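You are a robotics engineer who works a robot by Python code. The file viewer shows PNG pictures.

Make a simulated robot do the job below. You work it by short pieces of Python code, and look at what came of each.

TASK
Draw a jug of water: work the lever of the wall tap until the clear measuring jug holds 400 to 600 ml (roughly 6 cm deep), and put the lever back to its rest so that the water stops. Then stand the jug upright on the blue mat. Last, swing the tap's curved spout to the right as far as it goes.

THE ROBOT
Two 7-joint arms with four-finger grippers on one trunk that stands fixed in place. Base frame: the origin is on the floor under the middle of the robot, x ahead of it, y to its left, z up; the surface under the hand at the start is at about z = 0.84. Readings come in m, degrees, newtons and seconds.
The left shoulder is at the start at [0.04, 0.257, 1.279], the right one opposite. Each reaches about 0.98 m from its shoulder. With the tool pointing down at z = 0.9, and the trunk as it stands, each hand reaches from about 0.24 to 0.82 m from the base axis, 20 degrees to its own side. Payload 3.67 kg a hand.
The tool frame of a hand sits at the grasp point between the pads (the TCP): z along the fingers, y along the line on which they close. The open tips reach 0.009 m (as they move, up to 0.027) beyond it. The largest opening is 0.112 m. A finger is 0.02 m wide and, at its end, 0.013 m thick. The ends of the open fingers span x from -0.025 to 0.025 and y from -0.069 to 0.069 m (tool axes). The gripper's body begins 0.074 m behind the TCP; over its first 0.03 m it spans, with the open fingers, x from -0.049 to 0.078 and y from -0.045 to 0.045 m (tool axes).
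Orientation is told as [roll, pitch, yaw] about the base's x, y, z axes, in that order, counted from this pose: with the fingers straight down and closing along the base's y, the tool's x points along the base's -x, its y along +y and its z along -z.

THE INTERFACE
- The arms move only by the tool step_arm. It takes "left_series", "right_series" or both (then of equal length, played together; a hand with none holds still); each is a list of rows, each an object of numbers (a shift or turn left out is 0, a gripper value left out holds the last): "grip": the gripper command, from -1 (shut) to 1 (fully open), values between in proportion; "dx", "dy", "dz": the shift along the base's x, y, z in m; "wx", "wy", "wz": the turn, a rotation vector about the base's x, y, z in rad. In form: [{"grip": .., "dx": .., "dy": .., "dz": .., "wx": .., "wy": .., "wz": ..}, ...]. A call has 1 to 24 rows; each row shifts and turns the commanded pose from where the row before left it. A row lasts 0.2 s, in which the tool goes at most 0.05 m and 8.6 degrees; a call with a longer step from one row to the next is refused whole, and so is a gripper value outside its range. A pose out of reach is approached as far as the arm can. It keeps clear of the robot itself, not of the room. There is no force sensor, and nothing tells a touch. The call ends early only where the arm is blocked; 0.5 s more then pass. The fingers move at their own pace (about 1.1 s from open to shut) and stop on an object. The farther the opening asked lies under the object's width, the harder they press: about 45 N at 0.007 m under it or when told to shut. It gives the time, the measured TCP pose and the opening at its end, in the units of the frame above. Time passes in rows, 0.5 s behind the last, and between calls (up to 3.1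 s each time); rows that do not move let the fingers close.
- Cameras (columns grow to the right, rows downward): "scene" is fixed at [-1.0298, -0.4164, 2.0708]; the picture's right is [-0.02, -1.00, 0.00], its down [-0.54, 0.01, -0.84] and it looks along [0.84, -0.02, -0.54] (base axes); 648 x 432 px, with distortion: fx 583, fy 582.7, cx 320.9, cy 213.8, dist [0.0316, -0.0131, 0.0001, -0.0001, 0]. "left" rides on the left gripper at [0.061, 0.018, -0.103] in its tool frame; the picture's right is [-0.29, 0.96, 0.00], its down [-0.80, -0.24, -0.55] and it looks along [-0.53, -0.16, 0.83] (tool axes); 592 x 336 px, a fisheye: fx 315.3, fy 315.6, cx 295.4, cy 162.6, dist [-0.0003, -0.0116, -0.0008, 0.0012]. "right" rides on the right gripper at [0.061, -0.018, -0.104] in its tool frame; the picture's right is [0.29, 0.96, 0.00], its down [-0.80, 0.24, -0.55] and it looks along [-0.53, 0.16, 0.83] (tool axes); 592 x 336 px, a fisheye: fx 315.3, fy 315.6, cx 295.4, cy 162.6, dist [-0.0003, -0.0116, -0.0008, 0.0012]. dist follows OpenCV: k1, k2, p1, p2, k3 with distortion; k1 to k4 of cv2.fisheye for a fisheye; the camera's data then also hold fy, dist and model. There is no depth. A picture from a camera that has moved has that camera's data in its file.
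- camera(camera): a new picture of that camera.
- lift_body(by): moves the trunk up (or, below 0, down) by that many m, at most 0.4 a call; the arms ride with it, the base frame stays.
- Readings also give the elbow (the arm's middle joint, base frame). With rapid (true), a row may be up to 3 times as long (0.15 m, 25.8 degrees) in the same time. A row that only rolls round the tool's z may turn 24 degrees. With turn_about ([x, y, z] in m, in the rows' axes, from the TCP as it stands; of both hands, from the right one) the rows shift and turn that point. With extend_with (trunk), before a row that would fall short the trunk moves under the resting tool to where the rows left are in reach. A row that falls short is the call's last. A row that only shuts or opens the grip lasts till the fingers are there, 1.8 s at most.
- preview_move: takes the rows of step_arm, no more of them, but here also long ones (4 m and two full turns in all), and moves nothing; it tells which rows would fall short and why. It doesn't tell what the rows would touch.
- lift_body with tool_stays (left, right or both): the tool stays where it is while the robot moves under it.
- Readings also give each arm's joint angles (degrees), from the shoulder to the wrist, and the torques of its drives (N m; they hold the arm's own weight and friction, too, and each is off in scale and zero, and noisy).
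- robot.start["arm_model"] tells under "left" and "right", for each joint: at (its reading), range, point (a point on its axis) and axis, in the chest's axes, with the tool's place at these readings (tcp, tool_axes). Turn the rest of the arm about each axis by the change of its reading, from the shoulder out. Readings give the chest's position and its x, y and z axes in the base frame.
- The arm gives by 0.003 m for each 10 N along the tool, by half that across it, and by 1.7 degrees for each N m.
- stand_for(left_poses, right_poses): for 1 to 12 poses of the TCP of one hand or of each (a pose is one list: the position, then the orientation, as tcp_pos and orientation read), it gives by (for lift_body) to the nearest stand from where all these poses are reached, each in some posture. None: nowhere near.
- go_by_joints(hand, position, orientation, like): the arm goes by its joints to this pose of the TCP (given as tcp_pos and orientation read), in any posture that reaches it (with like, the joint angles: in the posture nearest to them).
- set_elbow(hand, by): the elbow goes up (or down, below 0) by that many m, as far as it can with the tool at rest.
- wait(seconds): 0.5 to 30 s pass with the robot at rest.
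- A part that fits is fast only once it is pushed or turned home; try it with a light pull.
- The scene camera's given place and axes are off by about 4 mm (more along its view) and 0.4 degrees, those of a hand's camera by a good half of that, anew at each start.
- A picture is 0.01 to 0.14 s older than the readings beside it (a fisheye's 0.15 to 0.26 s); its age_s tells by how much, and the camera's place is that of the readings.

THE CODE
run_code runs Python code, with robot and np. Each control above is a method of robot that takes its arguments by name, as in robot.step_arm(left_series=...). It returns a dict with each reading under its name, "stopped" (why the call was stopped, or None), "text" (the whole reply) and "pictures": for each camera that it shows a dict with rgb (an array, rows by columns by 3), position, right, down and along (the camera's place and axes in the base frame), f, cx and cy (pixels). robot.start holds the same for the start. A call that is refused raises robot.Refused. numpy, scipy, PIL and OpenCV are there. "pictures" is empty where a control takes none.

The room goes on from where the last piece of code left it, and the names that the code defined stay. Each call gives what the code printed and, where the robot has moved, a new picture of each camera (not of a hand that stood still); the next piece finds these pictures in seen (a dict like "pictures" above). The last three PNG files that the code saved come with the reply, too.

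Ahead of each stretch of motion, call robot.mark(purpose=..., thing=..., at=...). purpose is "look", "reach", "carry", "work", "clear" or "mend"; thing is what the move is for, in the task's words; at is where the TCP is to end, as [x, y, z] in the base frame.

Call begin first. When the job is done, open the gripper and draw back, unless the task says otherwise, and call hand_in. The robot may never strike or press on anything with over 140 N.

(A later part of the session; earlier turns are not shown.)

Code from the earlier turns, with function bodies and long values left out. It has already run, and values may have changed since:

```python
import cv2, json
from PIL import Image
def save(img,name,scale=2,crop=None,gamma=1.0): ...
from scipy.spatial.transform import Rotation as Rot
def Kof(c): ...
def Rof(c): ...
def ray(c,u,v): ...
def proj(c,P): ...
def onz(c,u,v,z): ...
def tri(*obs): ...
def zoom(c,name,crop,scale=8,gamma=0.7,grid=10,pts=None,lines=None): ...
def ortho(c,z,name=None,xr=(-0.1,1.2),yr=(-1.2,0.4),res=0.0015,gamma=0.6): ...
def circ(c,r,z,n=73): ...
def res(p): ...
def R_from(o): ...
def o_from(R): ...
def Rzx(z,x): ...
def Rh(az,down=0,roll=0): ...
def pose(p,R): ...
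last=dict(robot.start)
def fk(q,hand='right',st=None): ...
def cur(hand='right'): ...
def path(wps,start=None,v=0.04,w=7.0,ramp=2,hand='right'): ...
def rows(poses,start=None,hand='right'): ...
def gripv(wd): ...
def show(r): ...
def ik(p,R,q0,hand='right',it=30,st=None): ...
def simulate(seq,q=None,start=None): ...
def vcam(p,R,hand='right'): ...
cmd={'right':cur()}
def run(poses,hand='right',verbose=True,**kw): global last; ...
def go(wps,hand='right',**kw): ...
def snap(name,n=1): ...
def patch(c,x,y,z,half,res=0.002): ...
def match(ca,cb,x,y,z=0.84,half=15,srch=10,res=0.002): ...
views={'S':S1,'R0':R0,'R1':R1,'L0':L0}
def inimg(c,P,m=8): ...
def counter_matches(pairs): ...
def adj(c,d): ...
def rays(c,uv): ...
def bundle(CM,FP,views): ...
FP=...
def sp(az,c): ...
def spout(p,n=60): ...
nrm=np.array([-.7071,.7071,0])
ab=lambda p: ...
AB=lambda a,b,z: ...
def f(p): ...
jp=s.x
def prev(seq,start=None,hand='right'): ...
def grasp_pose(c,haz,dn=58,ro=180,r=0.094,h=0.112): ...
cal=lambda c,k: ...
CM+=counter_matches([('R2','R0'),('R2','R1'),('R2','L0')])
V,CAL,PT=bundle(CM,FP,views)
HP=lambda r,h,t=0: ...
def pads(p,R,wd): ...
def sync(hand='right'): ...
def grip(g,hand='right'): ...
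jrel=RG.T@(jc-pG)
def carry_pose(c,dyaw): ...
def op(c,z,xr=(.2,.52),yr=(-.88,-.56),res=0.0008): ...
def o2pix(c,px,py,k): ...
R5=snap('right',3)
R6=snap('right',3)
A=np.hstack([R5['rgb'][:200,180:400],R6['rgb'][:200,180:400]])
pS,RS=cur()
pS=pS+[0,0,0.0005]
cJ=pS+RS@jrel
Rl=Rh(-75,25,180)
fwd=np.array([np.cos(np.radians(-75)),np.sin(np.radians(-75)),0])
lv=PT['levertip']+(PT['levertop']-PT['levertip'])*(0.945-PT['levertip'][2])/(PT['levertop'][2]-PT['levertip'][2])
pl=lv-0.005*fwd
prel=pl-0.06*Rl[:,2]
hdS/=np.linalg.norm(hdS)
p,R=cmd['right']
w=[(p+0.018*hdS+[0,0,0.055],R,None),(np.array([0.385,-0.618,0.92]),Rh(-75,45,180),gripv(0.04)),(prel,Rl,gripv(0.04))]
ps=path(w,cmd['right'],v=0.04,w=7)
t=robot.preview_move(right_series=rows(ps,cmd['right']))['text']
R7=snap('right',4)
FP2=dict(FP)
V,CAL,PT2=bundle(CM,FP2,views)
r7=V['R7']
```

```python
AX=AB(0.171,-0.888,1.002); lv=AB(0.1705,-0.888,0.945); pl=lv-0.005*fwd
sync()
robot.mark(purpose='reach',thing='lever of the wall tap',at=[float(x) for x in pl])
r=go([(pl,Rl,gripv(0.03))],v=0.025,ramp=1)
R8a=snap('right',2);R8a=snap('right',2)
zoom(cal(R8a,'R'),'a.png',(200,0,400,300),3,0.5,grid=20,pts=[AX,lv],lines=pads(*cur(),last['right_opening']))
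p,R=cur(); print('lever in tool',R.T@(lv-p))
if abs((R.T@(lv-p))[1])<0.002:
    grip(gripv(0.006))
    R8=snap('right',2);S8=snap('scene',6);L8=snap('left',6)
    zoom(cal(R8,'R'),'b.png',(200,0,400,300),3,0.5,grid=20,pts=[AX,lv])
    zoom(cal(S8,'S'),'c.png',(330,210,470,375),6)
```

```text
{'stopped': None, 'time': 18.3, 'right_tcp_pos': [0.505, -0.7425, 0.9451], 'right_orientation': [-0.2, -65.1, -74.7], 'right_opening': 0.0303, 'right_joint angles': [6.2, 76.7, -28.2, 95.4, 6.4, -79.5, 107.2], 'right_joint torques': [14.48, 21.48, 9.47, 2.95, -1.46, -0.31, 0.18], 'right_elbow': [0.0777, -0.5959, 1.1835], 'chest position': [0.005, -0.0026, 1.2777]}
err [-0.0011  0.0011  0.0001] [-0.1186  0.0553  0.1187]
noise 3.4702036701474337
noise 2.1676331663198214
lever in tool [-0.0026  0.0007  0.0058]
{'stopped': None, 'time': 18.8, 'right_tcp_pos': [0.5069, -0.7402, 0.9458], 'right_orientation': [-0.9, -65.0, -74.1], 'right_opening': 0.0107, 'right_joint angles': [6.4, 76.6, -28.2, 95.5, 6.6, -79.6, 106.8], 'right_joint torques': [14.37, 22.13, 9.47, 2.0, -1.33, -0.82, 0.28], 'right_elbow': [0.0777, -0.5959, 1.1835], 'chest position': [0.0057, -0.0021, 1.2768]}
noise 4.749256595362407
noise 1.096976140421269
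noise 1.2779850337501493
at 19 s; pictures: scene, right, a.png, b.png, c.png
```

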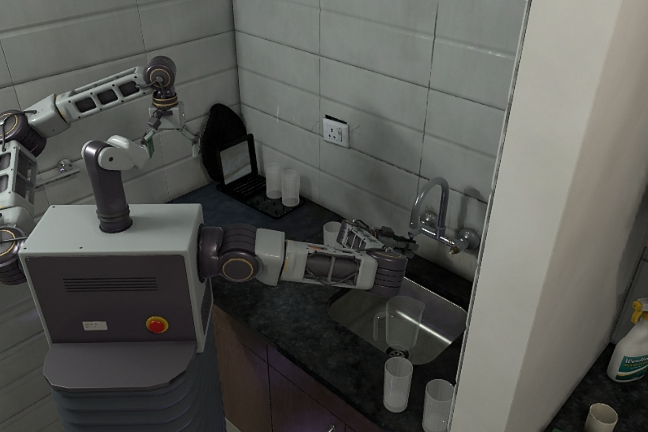

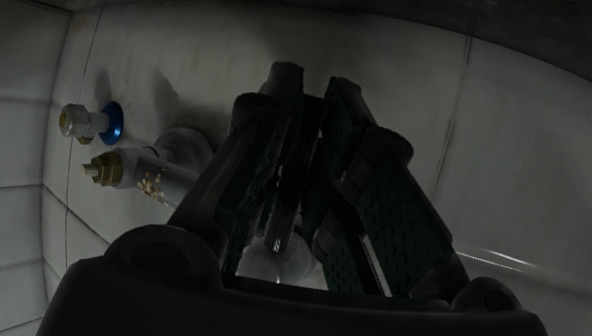

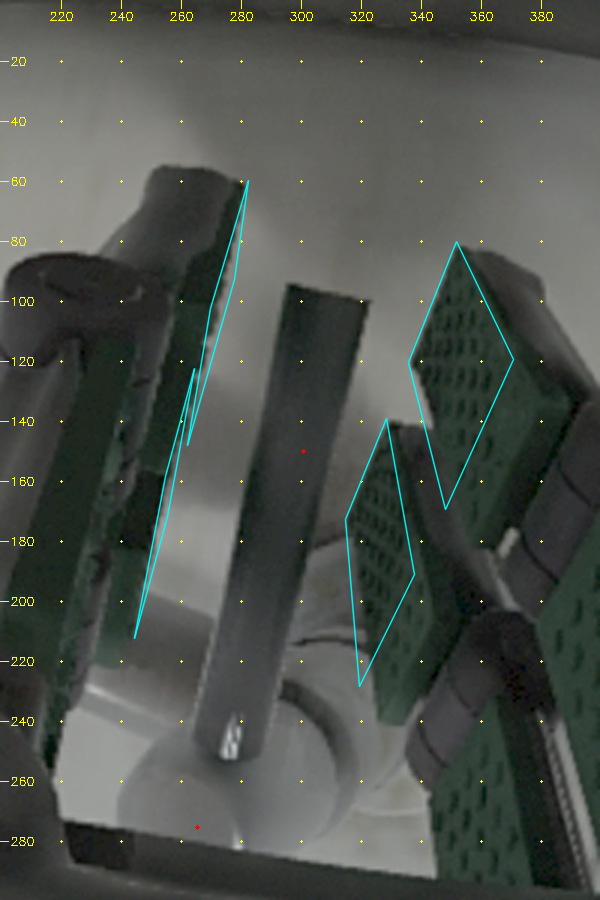

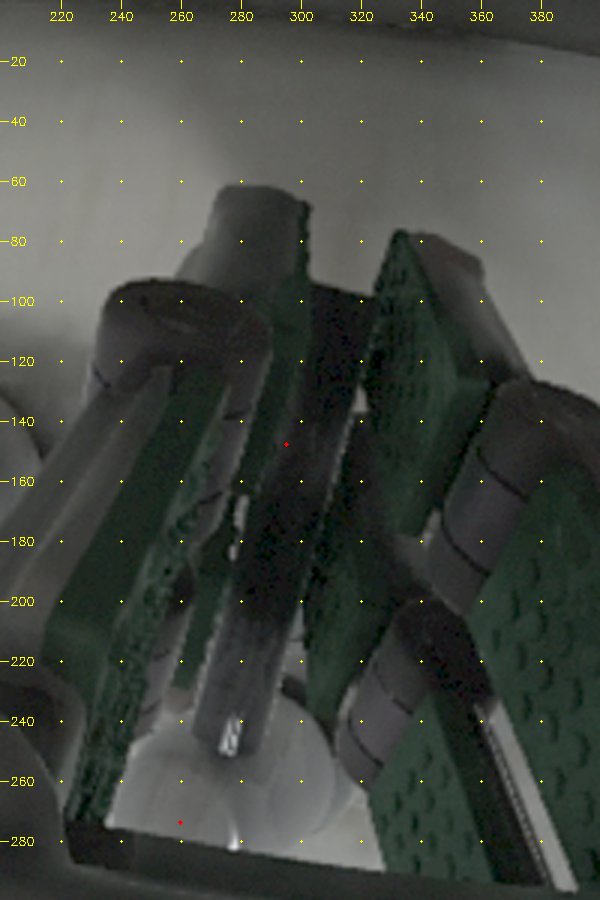

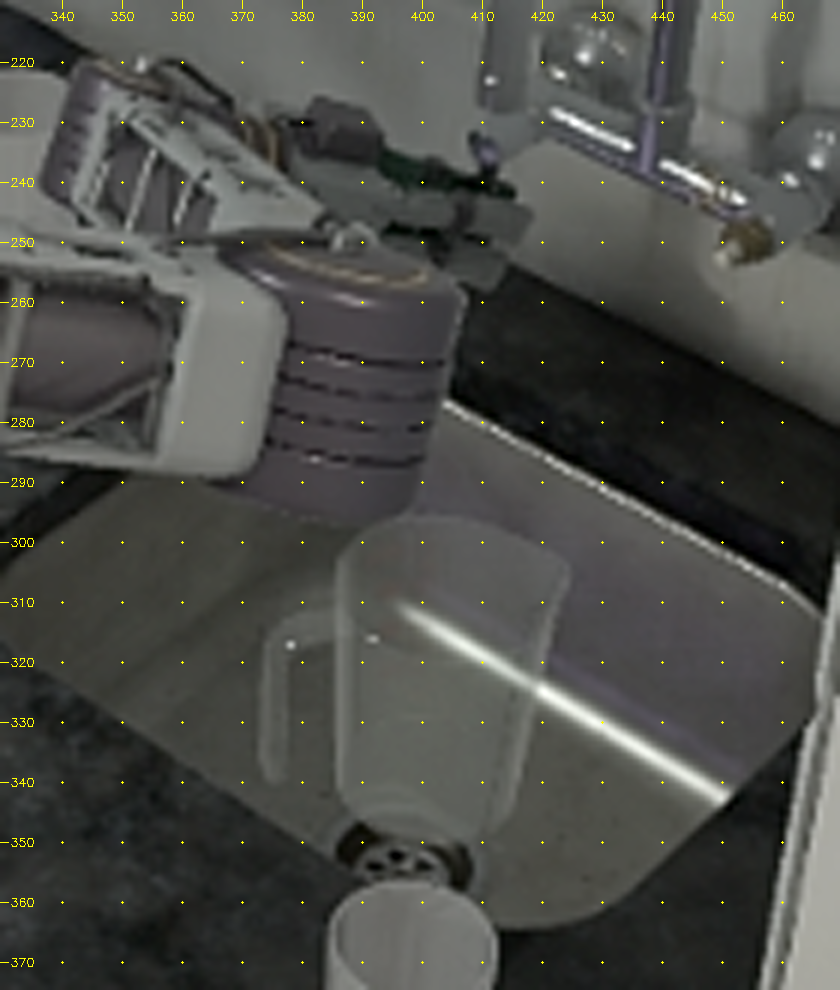

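```python
R8=snap('right',3); print(snap.r.keys())
zoom(cal(R8,'R'),'a.png',(200,0,400,300),3,0.5,grid=20,pts=[AX,lv])
Sref=snap('scene',16); Lref=snap('left',16)
zoom(cal(Lref,'L'),'b.png',(0,30,130,140),8)
print(cmd['right'][0],cur()[0])
```

```text
noise 2.099033080801491
dict_keys(['stopped', 'text', 'taken', 'pictures'])
noise 1.096180742466856
noise 1.1764705327859986
[ 0.5061 -0.7436  0.945 ] [ 0.5069 -0.7402  0.9458]
at 19 s; pictures: a.png, b.png
```

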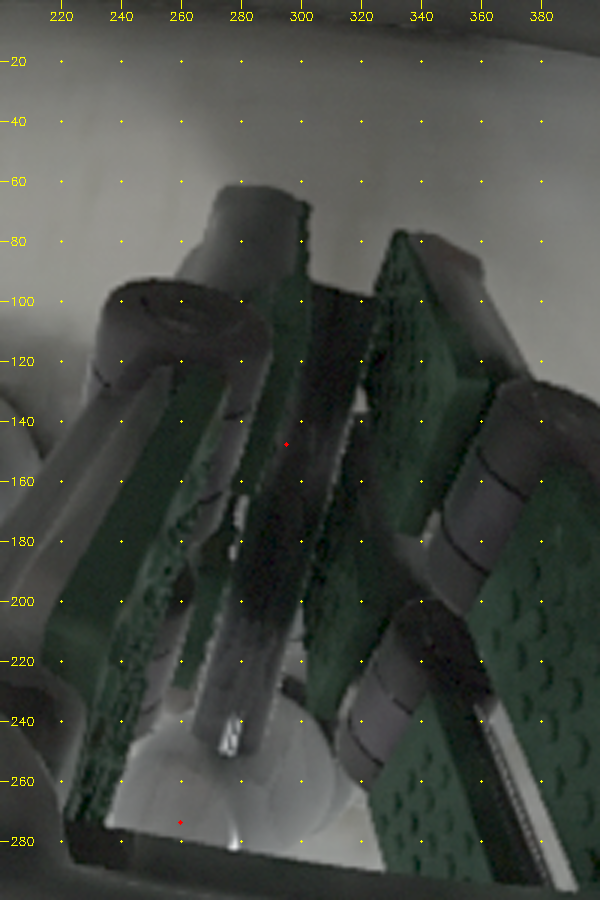

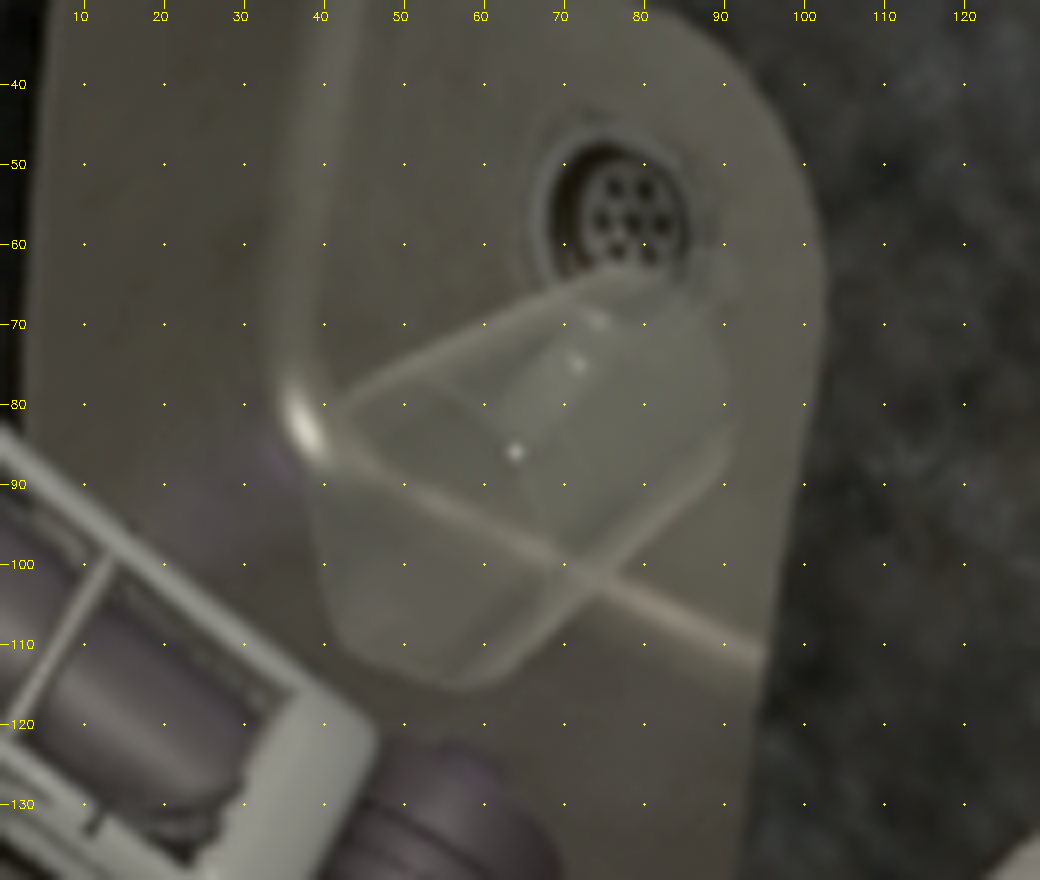

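```python
pL0,RL0=cmd['right']; pM0,RM0=cur()
def lever_pose(deg):  # positive: tip to the left (clockwise from the front)
    Q=Rot.from_rotvec(-nrm*np.radians(deg)).as_matrix(); return AX+Q@(pL0-AX),Q@RL0
ang=0
def lever_to(deg,step=4,verbose=True):
    global ang
    n=max(1,int(np.ceil(abs(deg-ang)/step))); ps=[(*lever_pose(ang+(deg-ang)*(i+1)/n),None) for i in range(n)]
    r=run(ps,verbose=verbose); ang=deg; return r
robot.mark(purpose='work',thing='lever of the wall tap',at=[float(x) for x in lever_pose(25)[0]])
r=lever_to(4,2)
R9=snap('right',2)
zoom(cal(R9,'R'),'a.png',(200,0,400,300),3,0.5,grid=20,pts=[AX,lv])
print(ab(cur()[0]),ab(pM0))
```

```text
{'stopped': None, 'time': 19.9, 'right_tcp_pos': [0.5093, -0.7383, 0.9462], 'right_orientation': [6.2, -62.9, -80.2], 'right_opening': 0.0107, 'right_joint angles': [5.2, 77.8, -27.0, 96.2, 9.0, -77.5, 109.2], 'right_joint torques': [14.9, 22.65, 10.16, -0.06, -1.51, -1.15, 0.34], 'right_elbow': [0.0769, -0.5978, 1.1923], 'chest position': [0.0054, -0.0018, 1.2768]}
err [0.0004 0.0025 0.0009] [-0.205   0.611   0.3822]
noise 3.574030971200607
[ 0.1619 -0.8822  0.9462] [ 0.165  -0.8818  0.9458]
at 21 s; pictures: scene, right, a.png
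```

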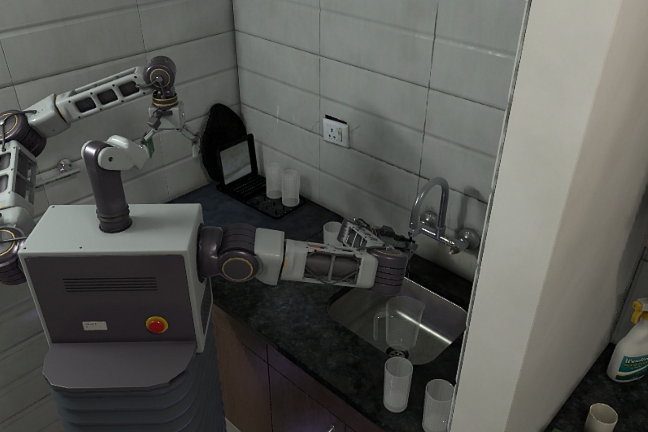

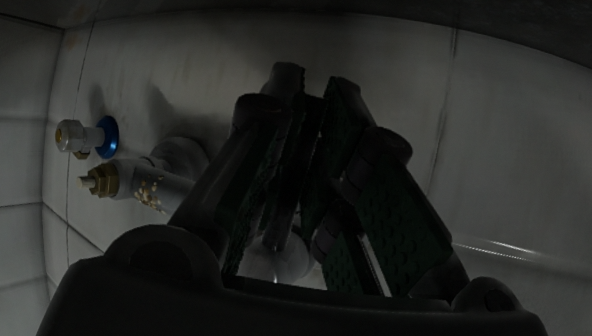

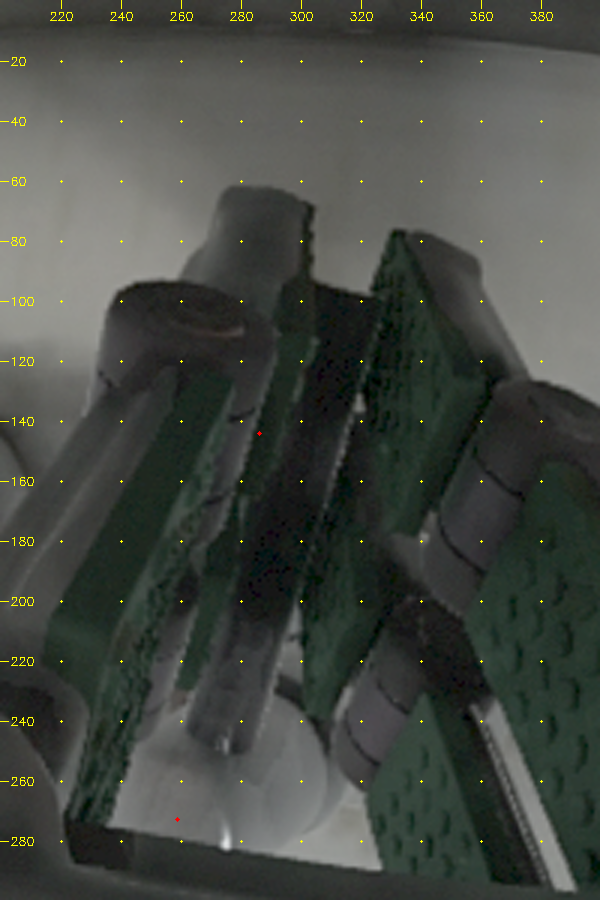

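```python
log=[]
def look(tag=''):
    t=last['time']; s=snap('scene'); l=snap('left'); log.append((t,ang,s,l)); return s,l
def panel(s,l,name='a.png'):
    def z(a,cr,k,g=0.7): 
        a=a[cr[1]:cr[3],cr[0]:cr[2]]; return cv2.resize(((a/255.)**g*255).astype(np.uint8),None,fx=k,fy=k,interpolation=cv2.INTER_CUBIC)
    def df(a,b,cr,k): 
        d=(a.astype(float)-b)[cr[1]:cr[3],cr[0]:cr[2]]; d-=np.median(d,axis=(0,1)); return cv2.resize(np.clip(128+5*d,0,255).astype(np.uint8),None,fx=k,fy=k,interpolation=cv2.INTER_CUBIC)
    cs_=(370,215,440,365); cl=(10,50,110,125)
    A=np.hstack([z(s['rgb'],cs_,6),df(s['rgb'],Sref['rgb'],cs_,6),np.vstack([z(l['rgb'],cl,6),df(l['rgb'],Lref['rgb'],cl,6)])])
    Image.fromarray(A).save(name)
r=lever_to(13,3)
s,l=look(); panel(s,l)
```

```text
{'stopped': None, 'time': 25.5, 'right_tcp_pos': [0.5162, -0.7323, 0.9486], 'right_orientation': [19.4, -57.0, -91.8], 'right_opening': 0.0107, 'right_joint angles': [2.1, 80.9, -24.3, 97.7, 14.1, -72.3, 116.0], 'right_joint torques': [13.56, 22.85, 9.98, -0.06, -1.33, -0.73, 0.53], 'right_elbow': [0.0735, -0.5989, 1.2108], 'chest position': [0.0049, -0.003, 1.2769]}
err [0.0011 0.0023 0.0015] [-0.2941  0.7617  0.2844]
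at 26 s; pictures: scene, right, a.png
```

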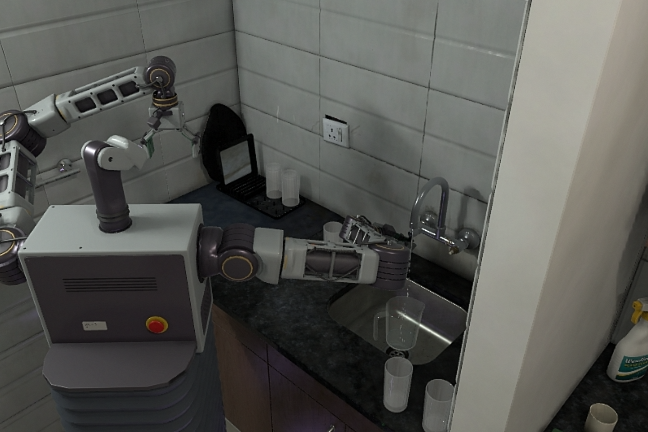

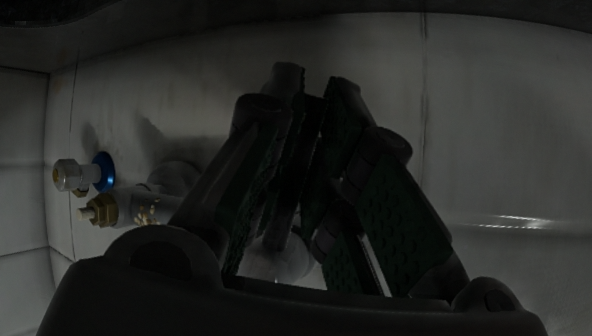

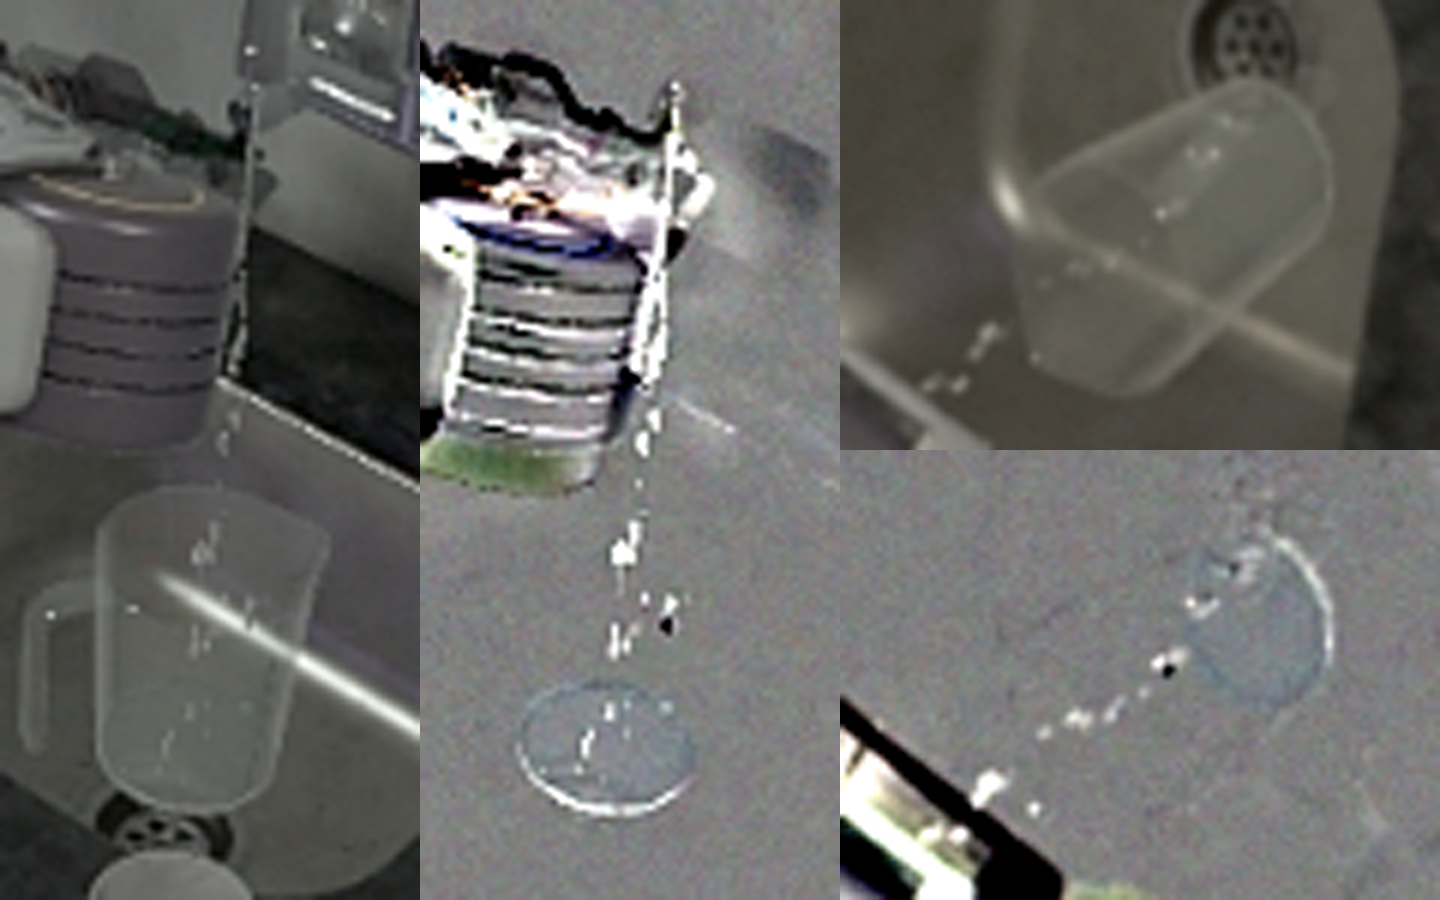

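```python
sC=cal(Sref,'S'); lC=cal(Lref,'L')
def rin(h): return 0.0475+ (0.0575-0.0475)*h/0.145
def bil(a,uv): return cv2.remap(a.astype(np.float32),uv[:,0].astype(np.float32)[None],uv[:,1].astype(np.float32)[None],cv2.INTER_LINEAR)[0]
HS=np.arange(0,0.125,0.001)
def tables(c):
    T=[]
    v=(cJ-c['position'])[:2]; a0=np.arctan2(v[1],v[0]); t=a0+np.radians(np.linspace(-55,55,41))
    for h in HS:
        P=np.c_[cJ[0]+rin(h)*np.cos(t),cJ[1]+rin(h)*np.sin(t),np.full(len(t),cJ[2]+h)]
        Pn=np.c_[cJ[0]-rin(h)*np.cos(t),cJ[1]-rin(h)*np.sin(t),np.full(len(t),cJ[2]+h)]
        T.append((proj(c,P),proj(c,Pn)))
    return T
TS,TL=tables(sC),tables(lC)
def profile(img,ref,T):
    d=img['rgb'].astype(float)-ref['rgb']; b=d[...,2]-d[...,0]; g=d.mean(2)
    return np.array([[np.median(bil(b,f)),np.median(bil(g,f)),np.median(bil(b,n)),np.median(bil(g,n))] for f,n in T])
from scipy.ndimage import gaussian_filter1d as gf
def level(s,l):
    out=[]
    for img,ref,T in((s,Sref,TS),(l,Lref,TL)):
        P=profile(img,ref,T); out.append((round(HS[np.argmin(gf(P[:,0],3,order=1))],3),round(HS[np.argmax(gf(P[:,3],1.5))],3)))
    return out
print(level(*log[-1][2:]))
r=robot.wait(seconds=0.5); last.update(r)
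s,l=look(); print(last['time'],level(s,l)); panel(s,l)
```

```text
[(np.float64(0.013), np.float64(0.007)), (np.float64(0.012), np.float64(0.003))]
30.6 [(np.float64(0.02), np.float64(0.01)), (np.float64(0.02), np.float64(0.007))]
at 32 s; pictures: scene, a.png
```

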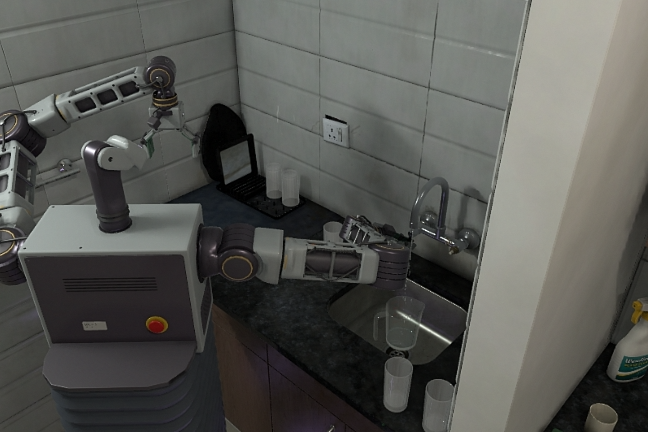

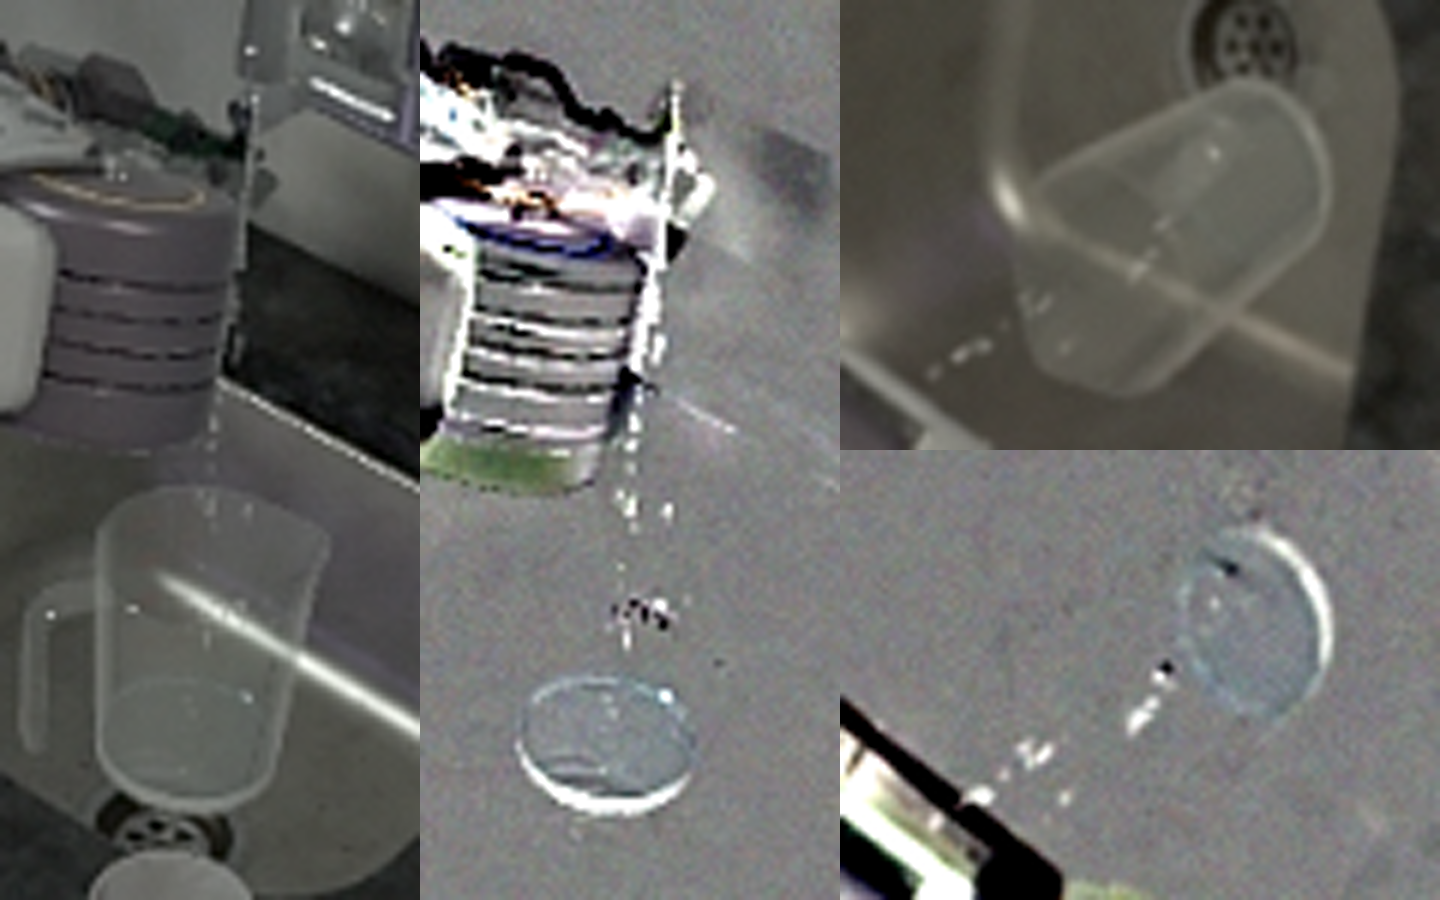

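```python
def level(s,l):
    out=[]
    for img,ref,T in((s,Sref,TS),(l,Lref,TL)):
        P=profile(img,ref,T); out+=[float(HS[np.argmin(gf(P[:,0],3,order=1))]),float(HS[np.argmin(gf(P[:,3],3,order=1))])]
    return np.array(out)
for t,a,s,l in log: print(t,level(s,l))
for i in range(4):
    r=robot.wait(seconds=2.5); last.update(r)
    s,l=look(); h=level(s,l); print(last['time'],h)
    if np.median(h)>0.043: break
panel(s,l)
hh=float(np.median(h)); zoom(cal(s,'S'),'b.png',(370,285,440,365),10,lines=[circ(cJ,rin(hh),cJ[2]+hh)])
```

```text
25.5 [0.013 0.011 0.012 0.008]
30.6 [0.02  0.016 0.02  0.013]
37.8 [0.031 0.025 0.029 0.023]
41.4 [0.034 0.029 0.034 0.027]
45.1 [0.039 0.033 0.042 0.032]
48.8 [0.047 0.039 0.045 0.038]
at 50 s; pictures: scene, a.png, b.png
```

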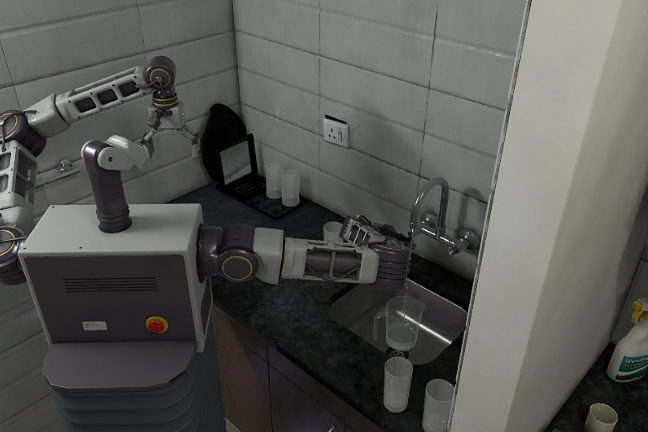

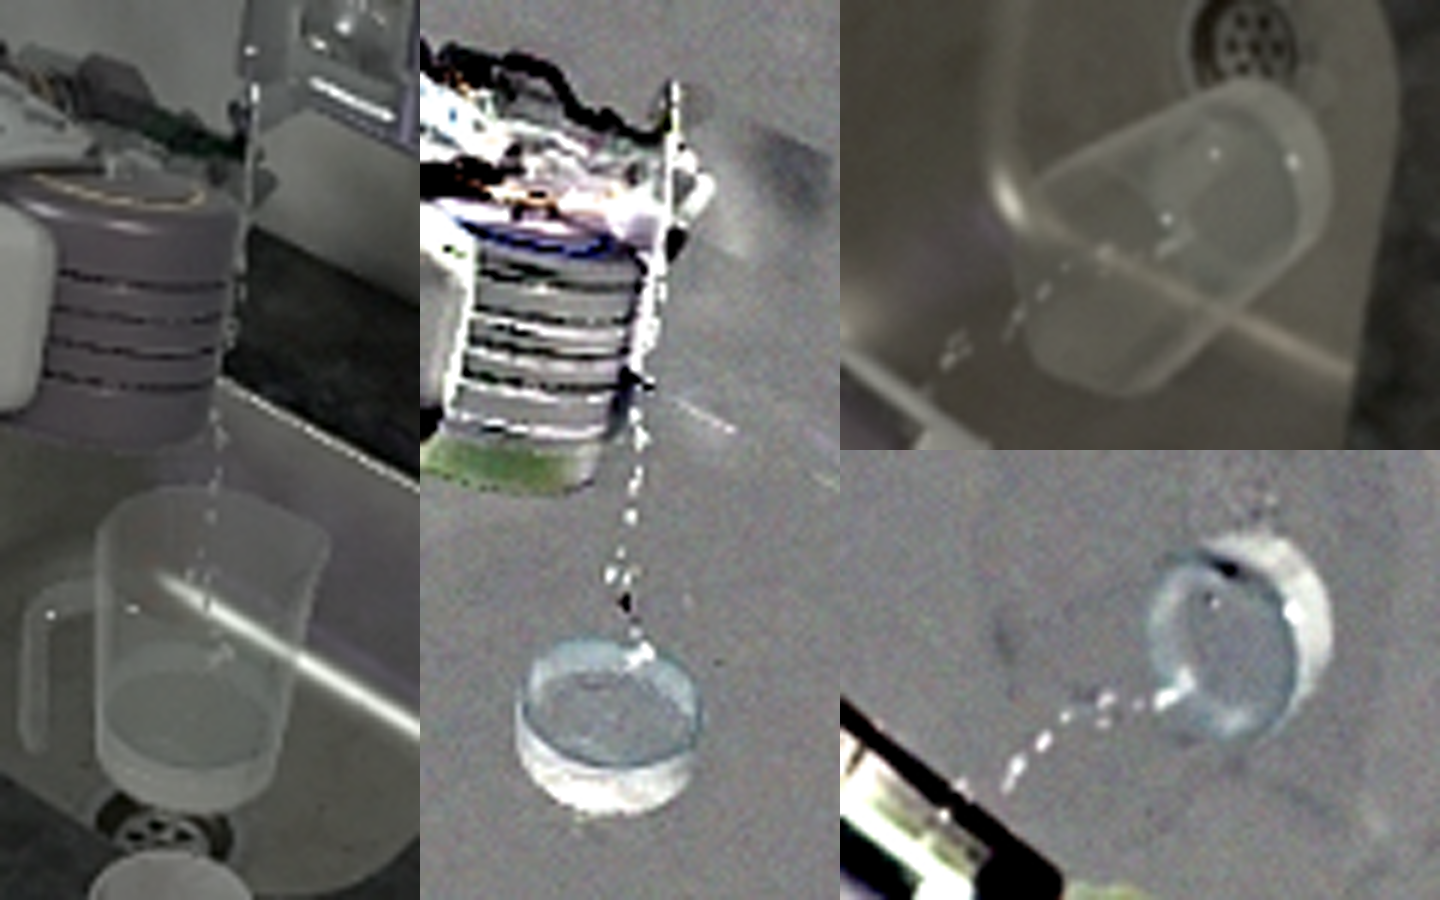

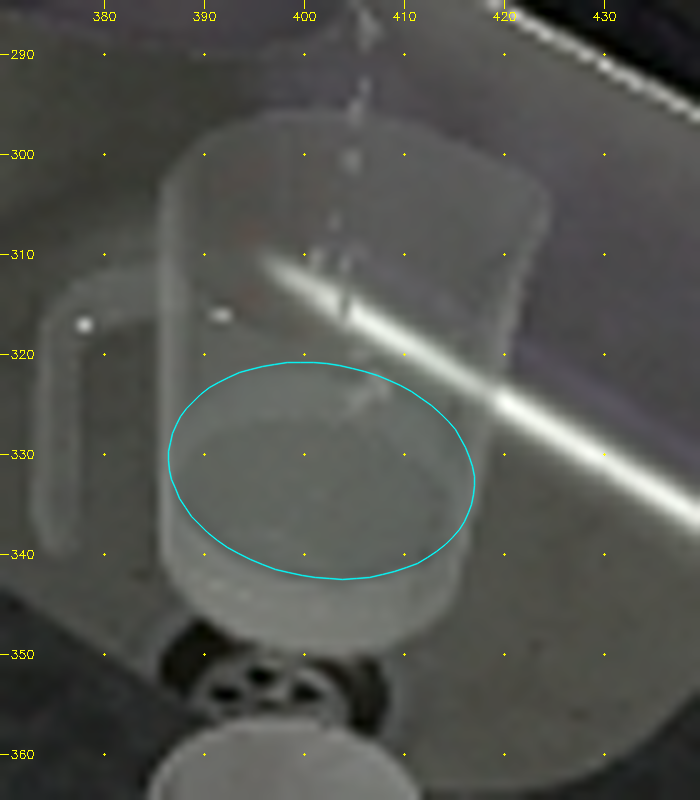

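```python
r=robot.wait(seconds=3); last.update(r)
for i in range(10):
    s,l=look(); h=level(s,l); t=last['time']; pred=0.0422+0.00128*(t-48.8); print(t,h,h.mean(),pred)
    hm=h.mean() if abs(h.mean()-pred)<0.005 else pred
    rem=(0.0655-hm)/0.00125-1.9
    if rem<3.0:
        if rem>0.5: r=robot.wait(seconds=float(rem)); last.update(r)
        break
    r=robot.wait(seconds=float(min(3,max(0.5,rem-3.2)))); last.update(r)
robot.mark(purpose='work',thing='lever of the wall tap',at=[float(x) for x in pL0])
r=lever_to(0,3.5)
r=robot.wait(seconds=1.0); last.update(r)
s,l=look(); h=level(s,l); print(last['time'],h,h.mean())
panel(s,l)
hh=float(h.mean()); zoom(cal(s,'S'),'b.png',(370,285,440,365),10,lines=[circ(cJ,rin(hh),cJ[2]+hh)])
```

```text
56.4 [0.054 0.048 0.053 0.044] 0.04975 0.051928
60.7 [0.058 0.052 0.059 0.049] 0.05450000000000001 0.05743200000000001
64.8 [0.063 0.059 0.064 0.056] 0.0605 0.06268
{'stopped': None, 'time': 69.6, 'right_tcp_pos': [0.5059, -0.7421, 0.9454], 'right_orientation': [-0.5, -64.7, -74.1], 'right_opening': 0.0107, 'right_joint angles': [5.8, 76.6, -27.6, 95.4, 6.6, -79.1, 106.6], 'right_joint torques': [13.75, 22.37, 9.0, -0.24, -1.27, -1.2, 0.33], 'right_elbow': [0.079, -0.5982, 1.1867], 'chest position': [0.0052, -0.003, 1.2769]}
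err [-0.0002  0.0015  0.0004] [0.2325 0.2847 0.4474]
70.6 [0.07  0.062 0.067 0.059] 0.0645
at 71 s; pictures: scene, right, a.png, b.png
```

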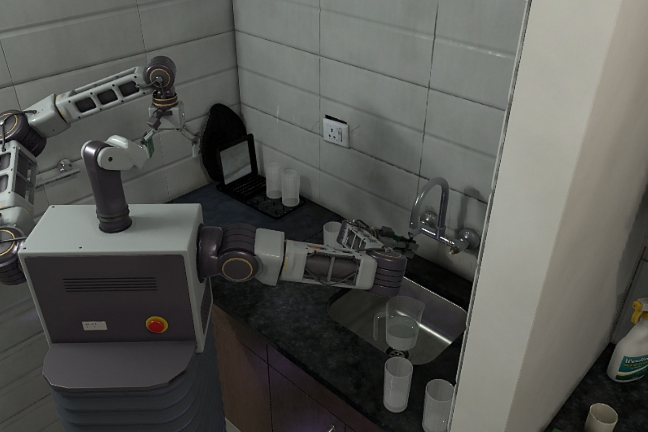

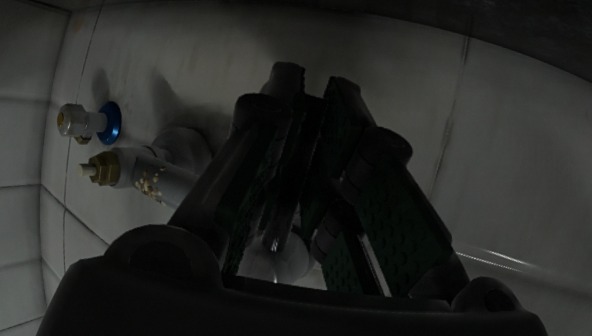

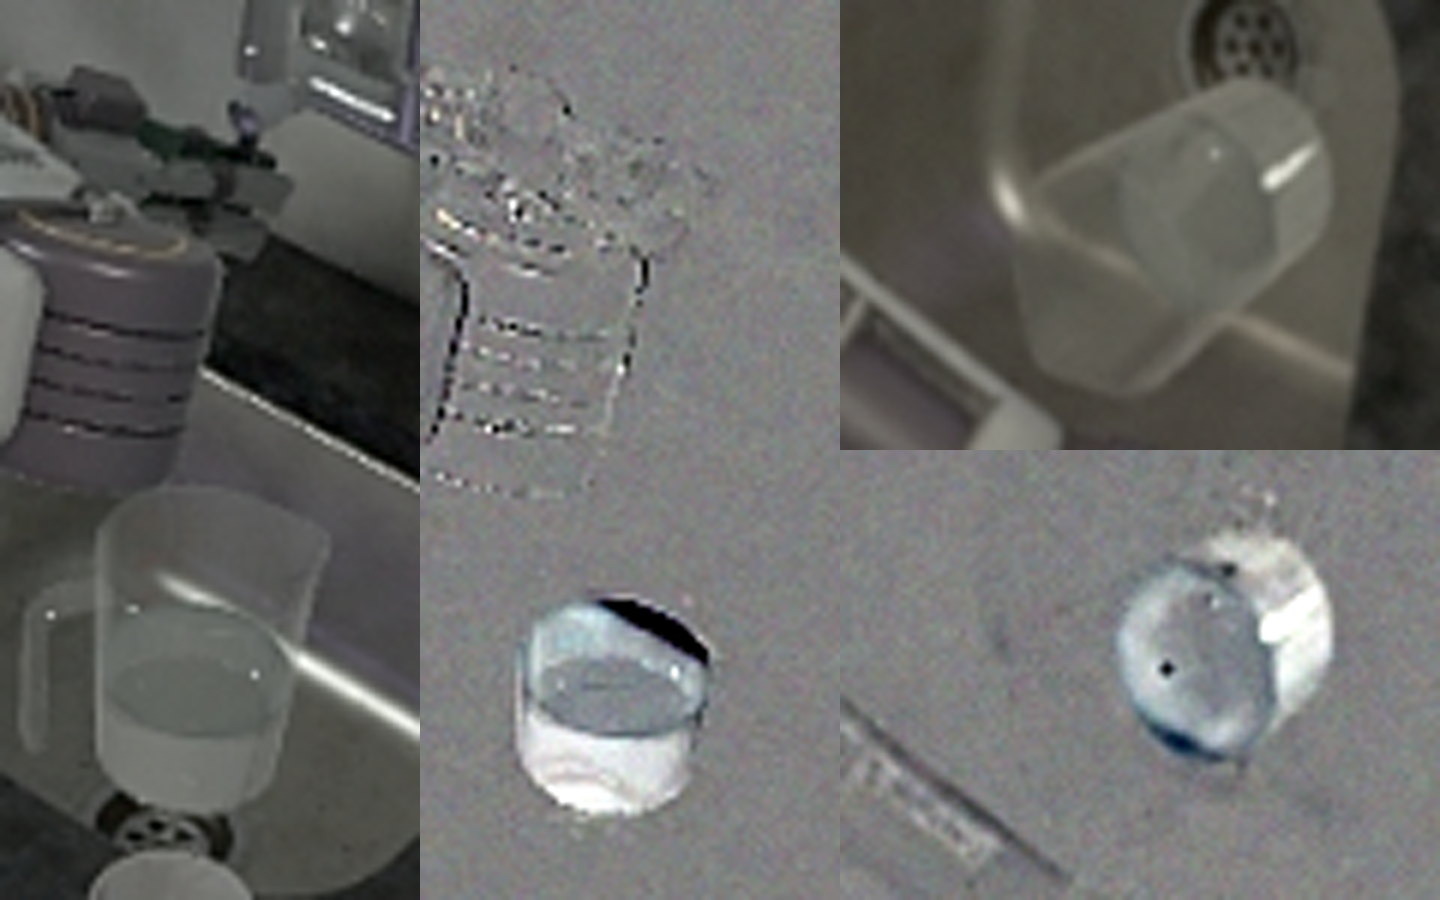

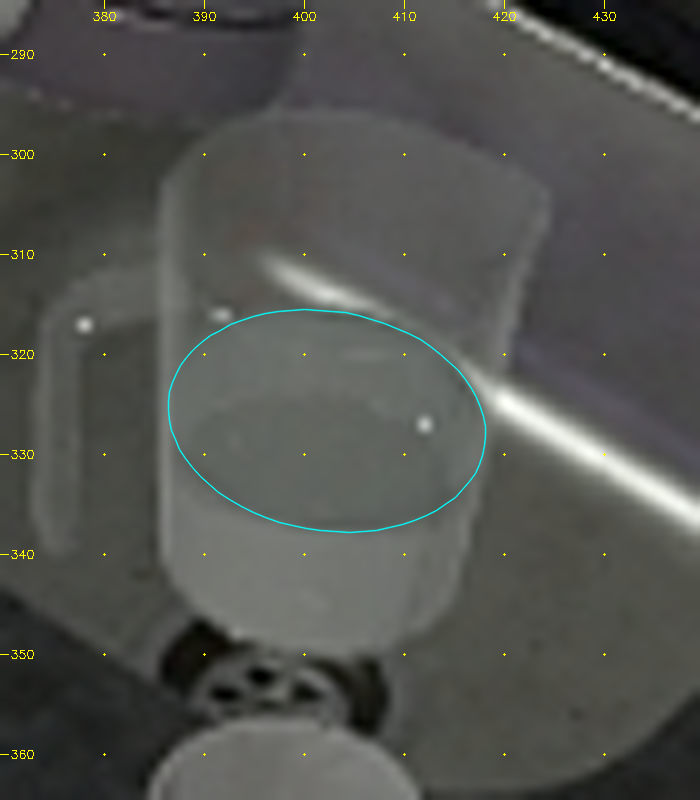

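```python
robot.mark(purpose='clear',thing='lever of the wall tap',at=[float(x) for x in prel])
grip(gripv(0.045))
r=robot.wait(seconds=0.5); last.update(r)
R10=snap('right',3)
A=np.hstack([R8a['rgb'][0:300,200:400],R10['rgb'][0:300,200:400]]); save(A,'a.png',3.5,None,0.5)
print(R8a['position'],R10['position'],R8a['along'],R10['along'])
Sf=snap('scene',8);Lf=snap('left',8); print(level(Sf,Lf)); panel(Sf,Lf,'b.png')
```

```text
{'stopped': None, 'time': 71.6, 'right_tcp_pos': [0.5057, -0.7441, 0.9434], 'right_orientation': [0.3, -64.8, -75.4], 'right_opening': 0.0448, 'right_joint angles': [5.7, 76.6, -27.5, 95.2, 6.6, -79.2, 107.2], 'right_joint torques': [14.48, 21.63, 9.41, 2.45, -1.4, -0.31, 0.15], 'right_elbow': [0.079, -0.5982, 1.1867], 'chest position': [0.0041, -0.003, 1.277]}
noise 2.327212588420342
[ 0.4553 -0.6326  0.9334] [ 0.458  -0.6348  0.9335] [ 0.4073 -0.9039  0.131 ] [ 0.4052 -0.9052  0.1279]
noise 1.098281857064846
noise 2.5037210785349036
[0.066 0.064 0.066 0.063]
at 72 s; pictures: scene, right, a.png, b.png
```

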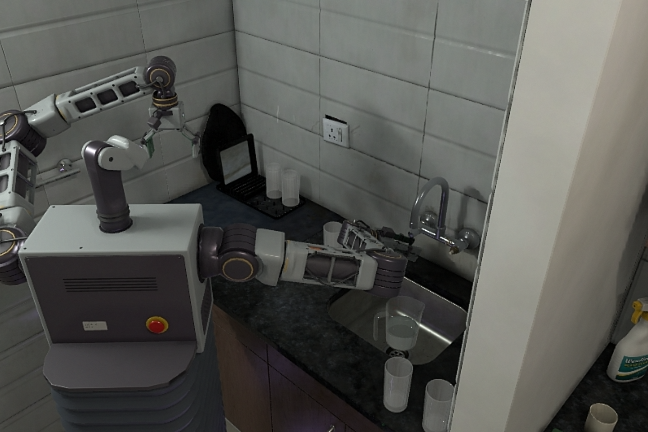

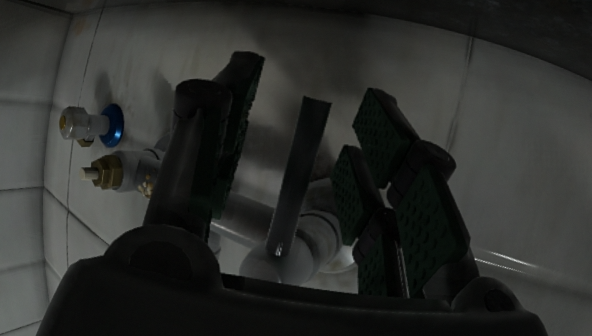

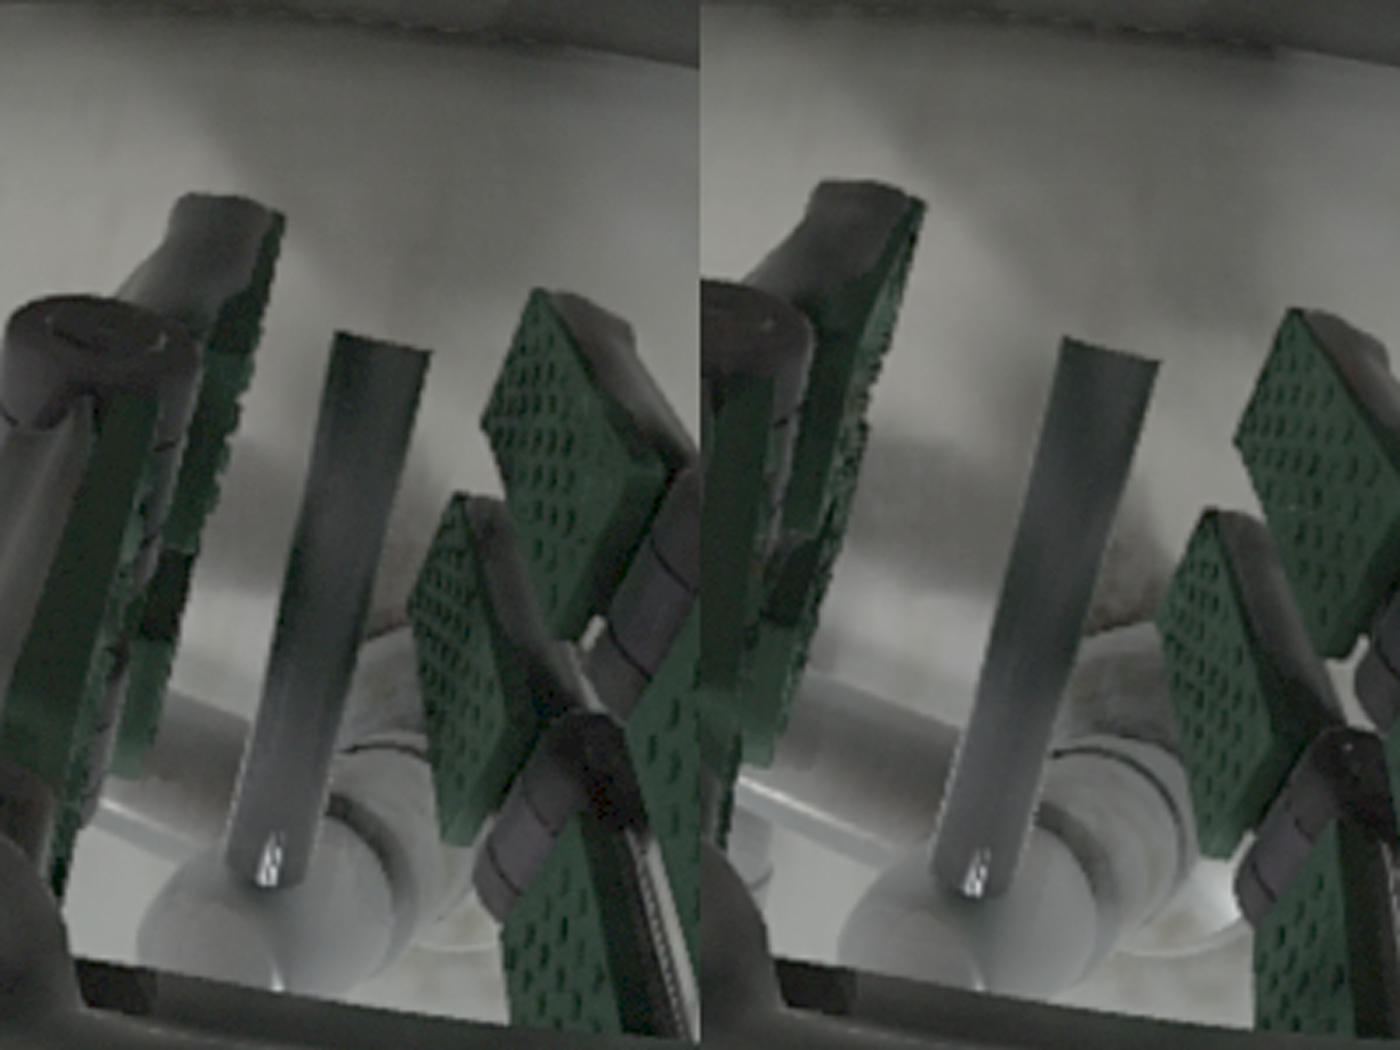

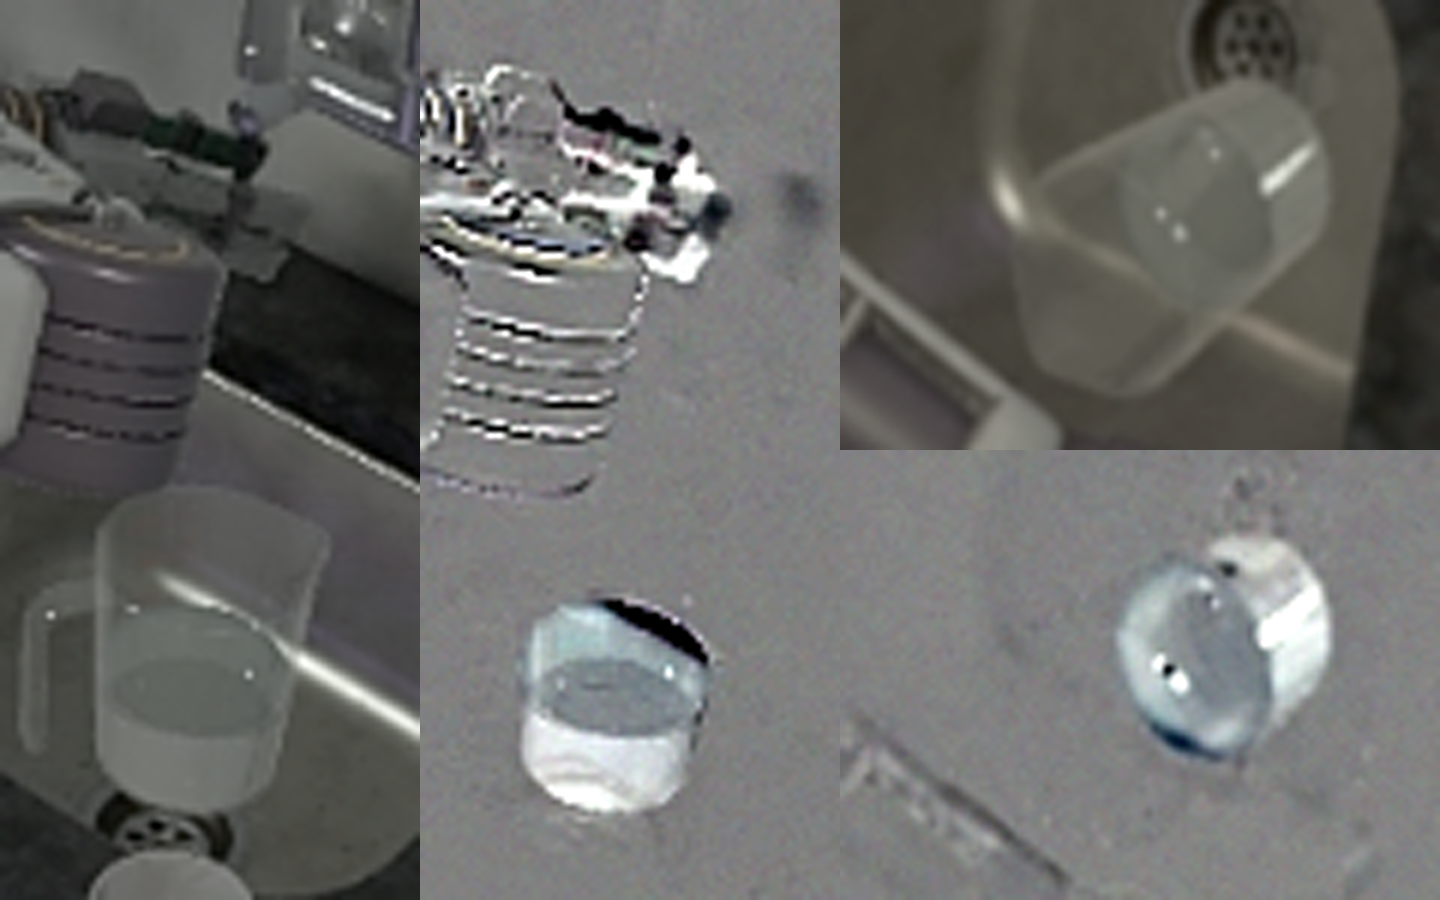

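```python
def onb(c,u,v,b):
    o,d=ray(c,u,v); return ab(o+d*((b-o@nrm)/(d@nrm)))
f=lambda x,y:((x+.5)/3.5-.5+200,(y+.5)/3.5-.5)
for c,tip,top in((R8a,f(384,341),f(266,862)),(R10,f(411,348),f(273,872))):
    c=cal(c,'R'); A_=onb(c,*tip,-.884);B_=onb(c,*top,-.893); print(A_,B_,np.degrees(np.arctan2(B_[0]-A_[0],B_[2]-A_[2])))
# background check: brass spindle and blue flange in both
A=np.hstack([R8a['rgb'][90:200,40:150],R10['rgb'][90:200,40:150]]); save(A,'a.png',6,None,0.6)
print(proj(cal(R8a,'R'),PT2['spindle']),proj(cal(R10,'R'),PT2['spindle']))
```

```text
[ 0.1712 -0.884   0.9243] [ 0.1718 -0.893   0.989 ] 0.5800069323429836
[ 0.1666 -0.884   0.9243] [ 0.1694 -0.893   0.988 ] 2.4794528042091506
[[ 84.3767 173.2092]] [[ 80.5994 174.3937]]
at 72 s; pictures: a.png
```

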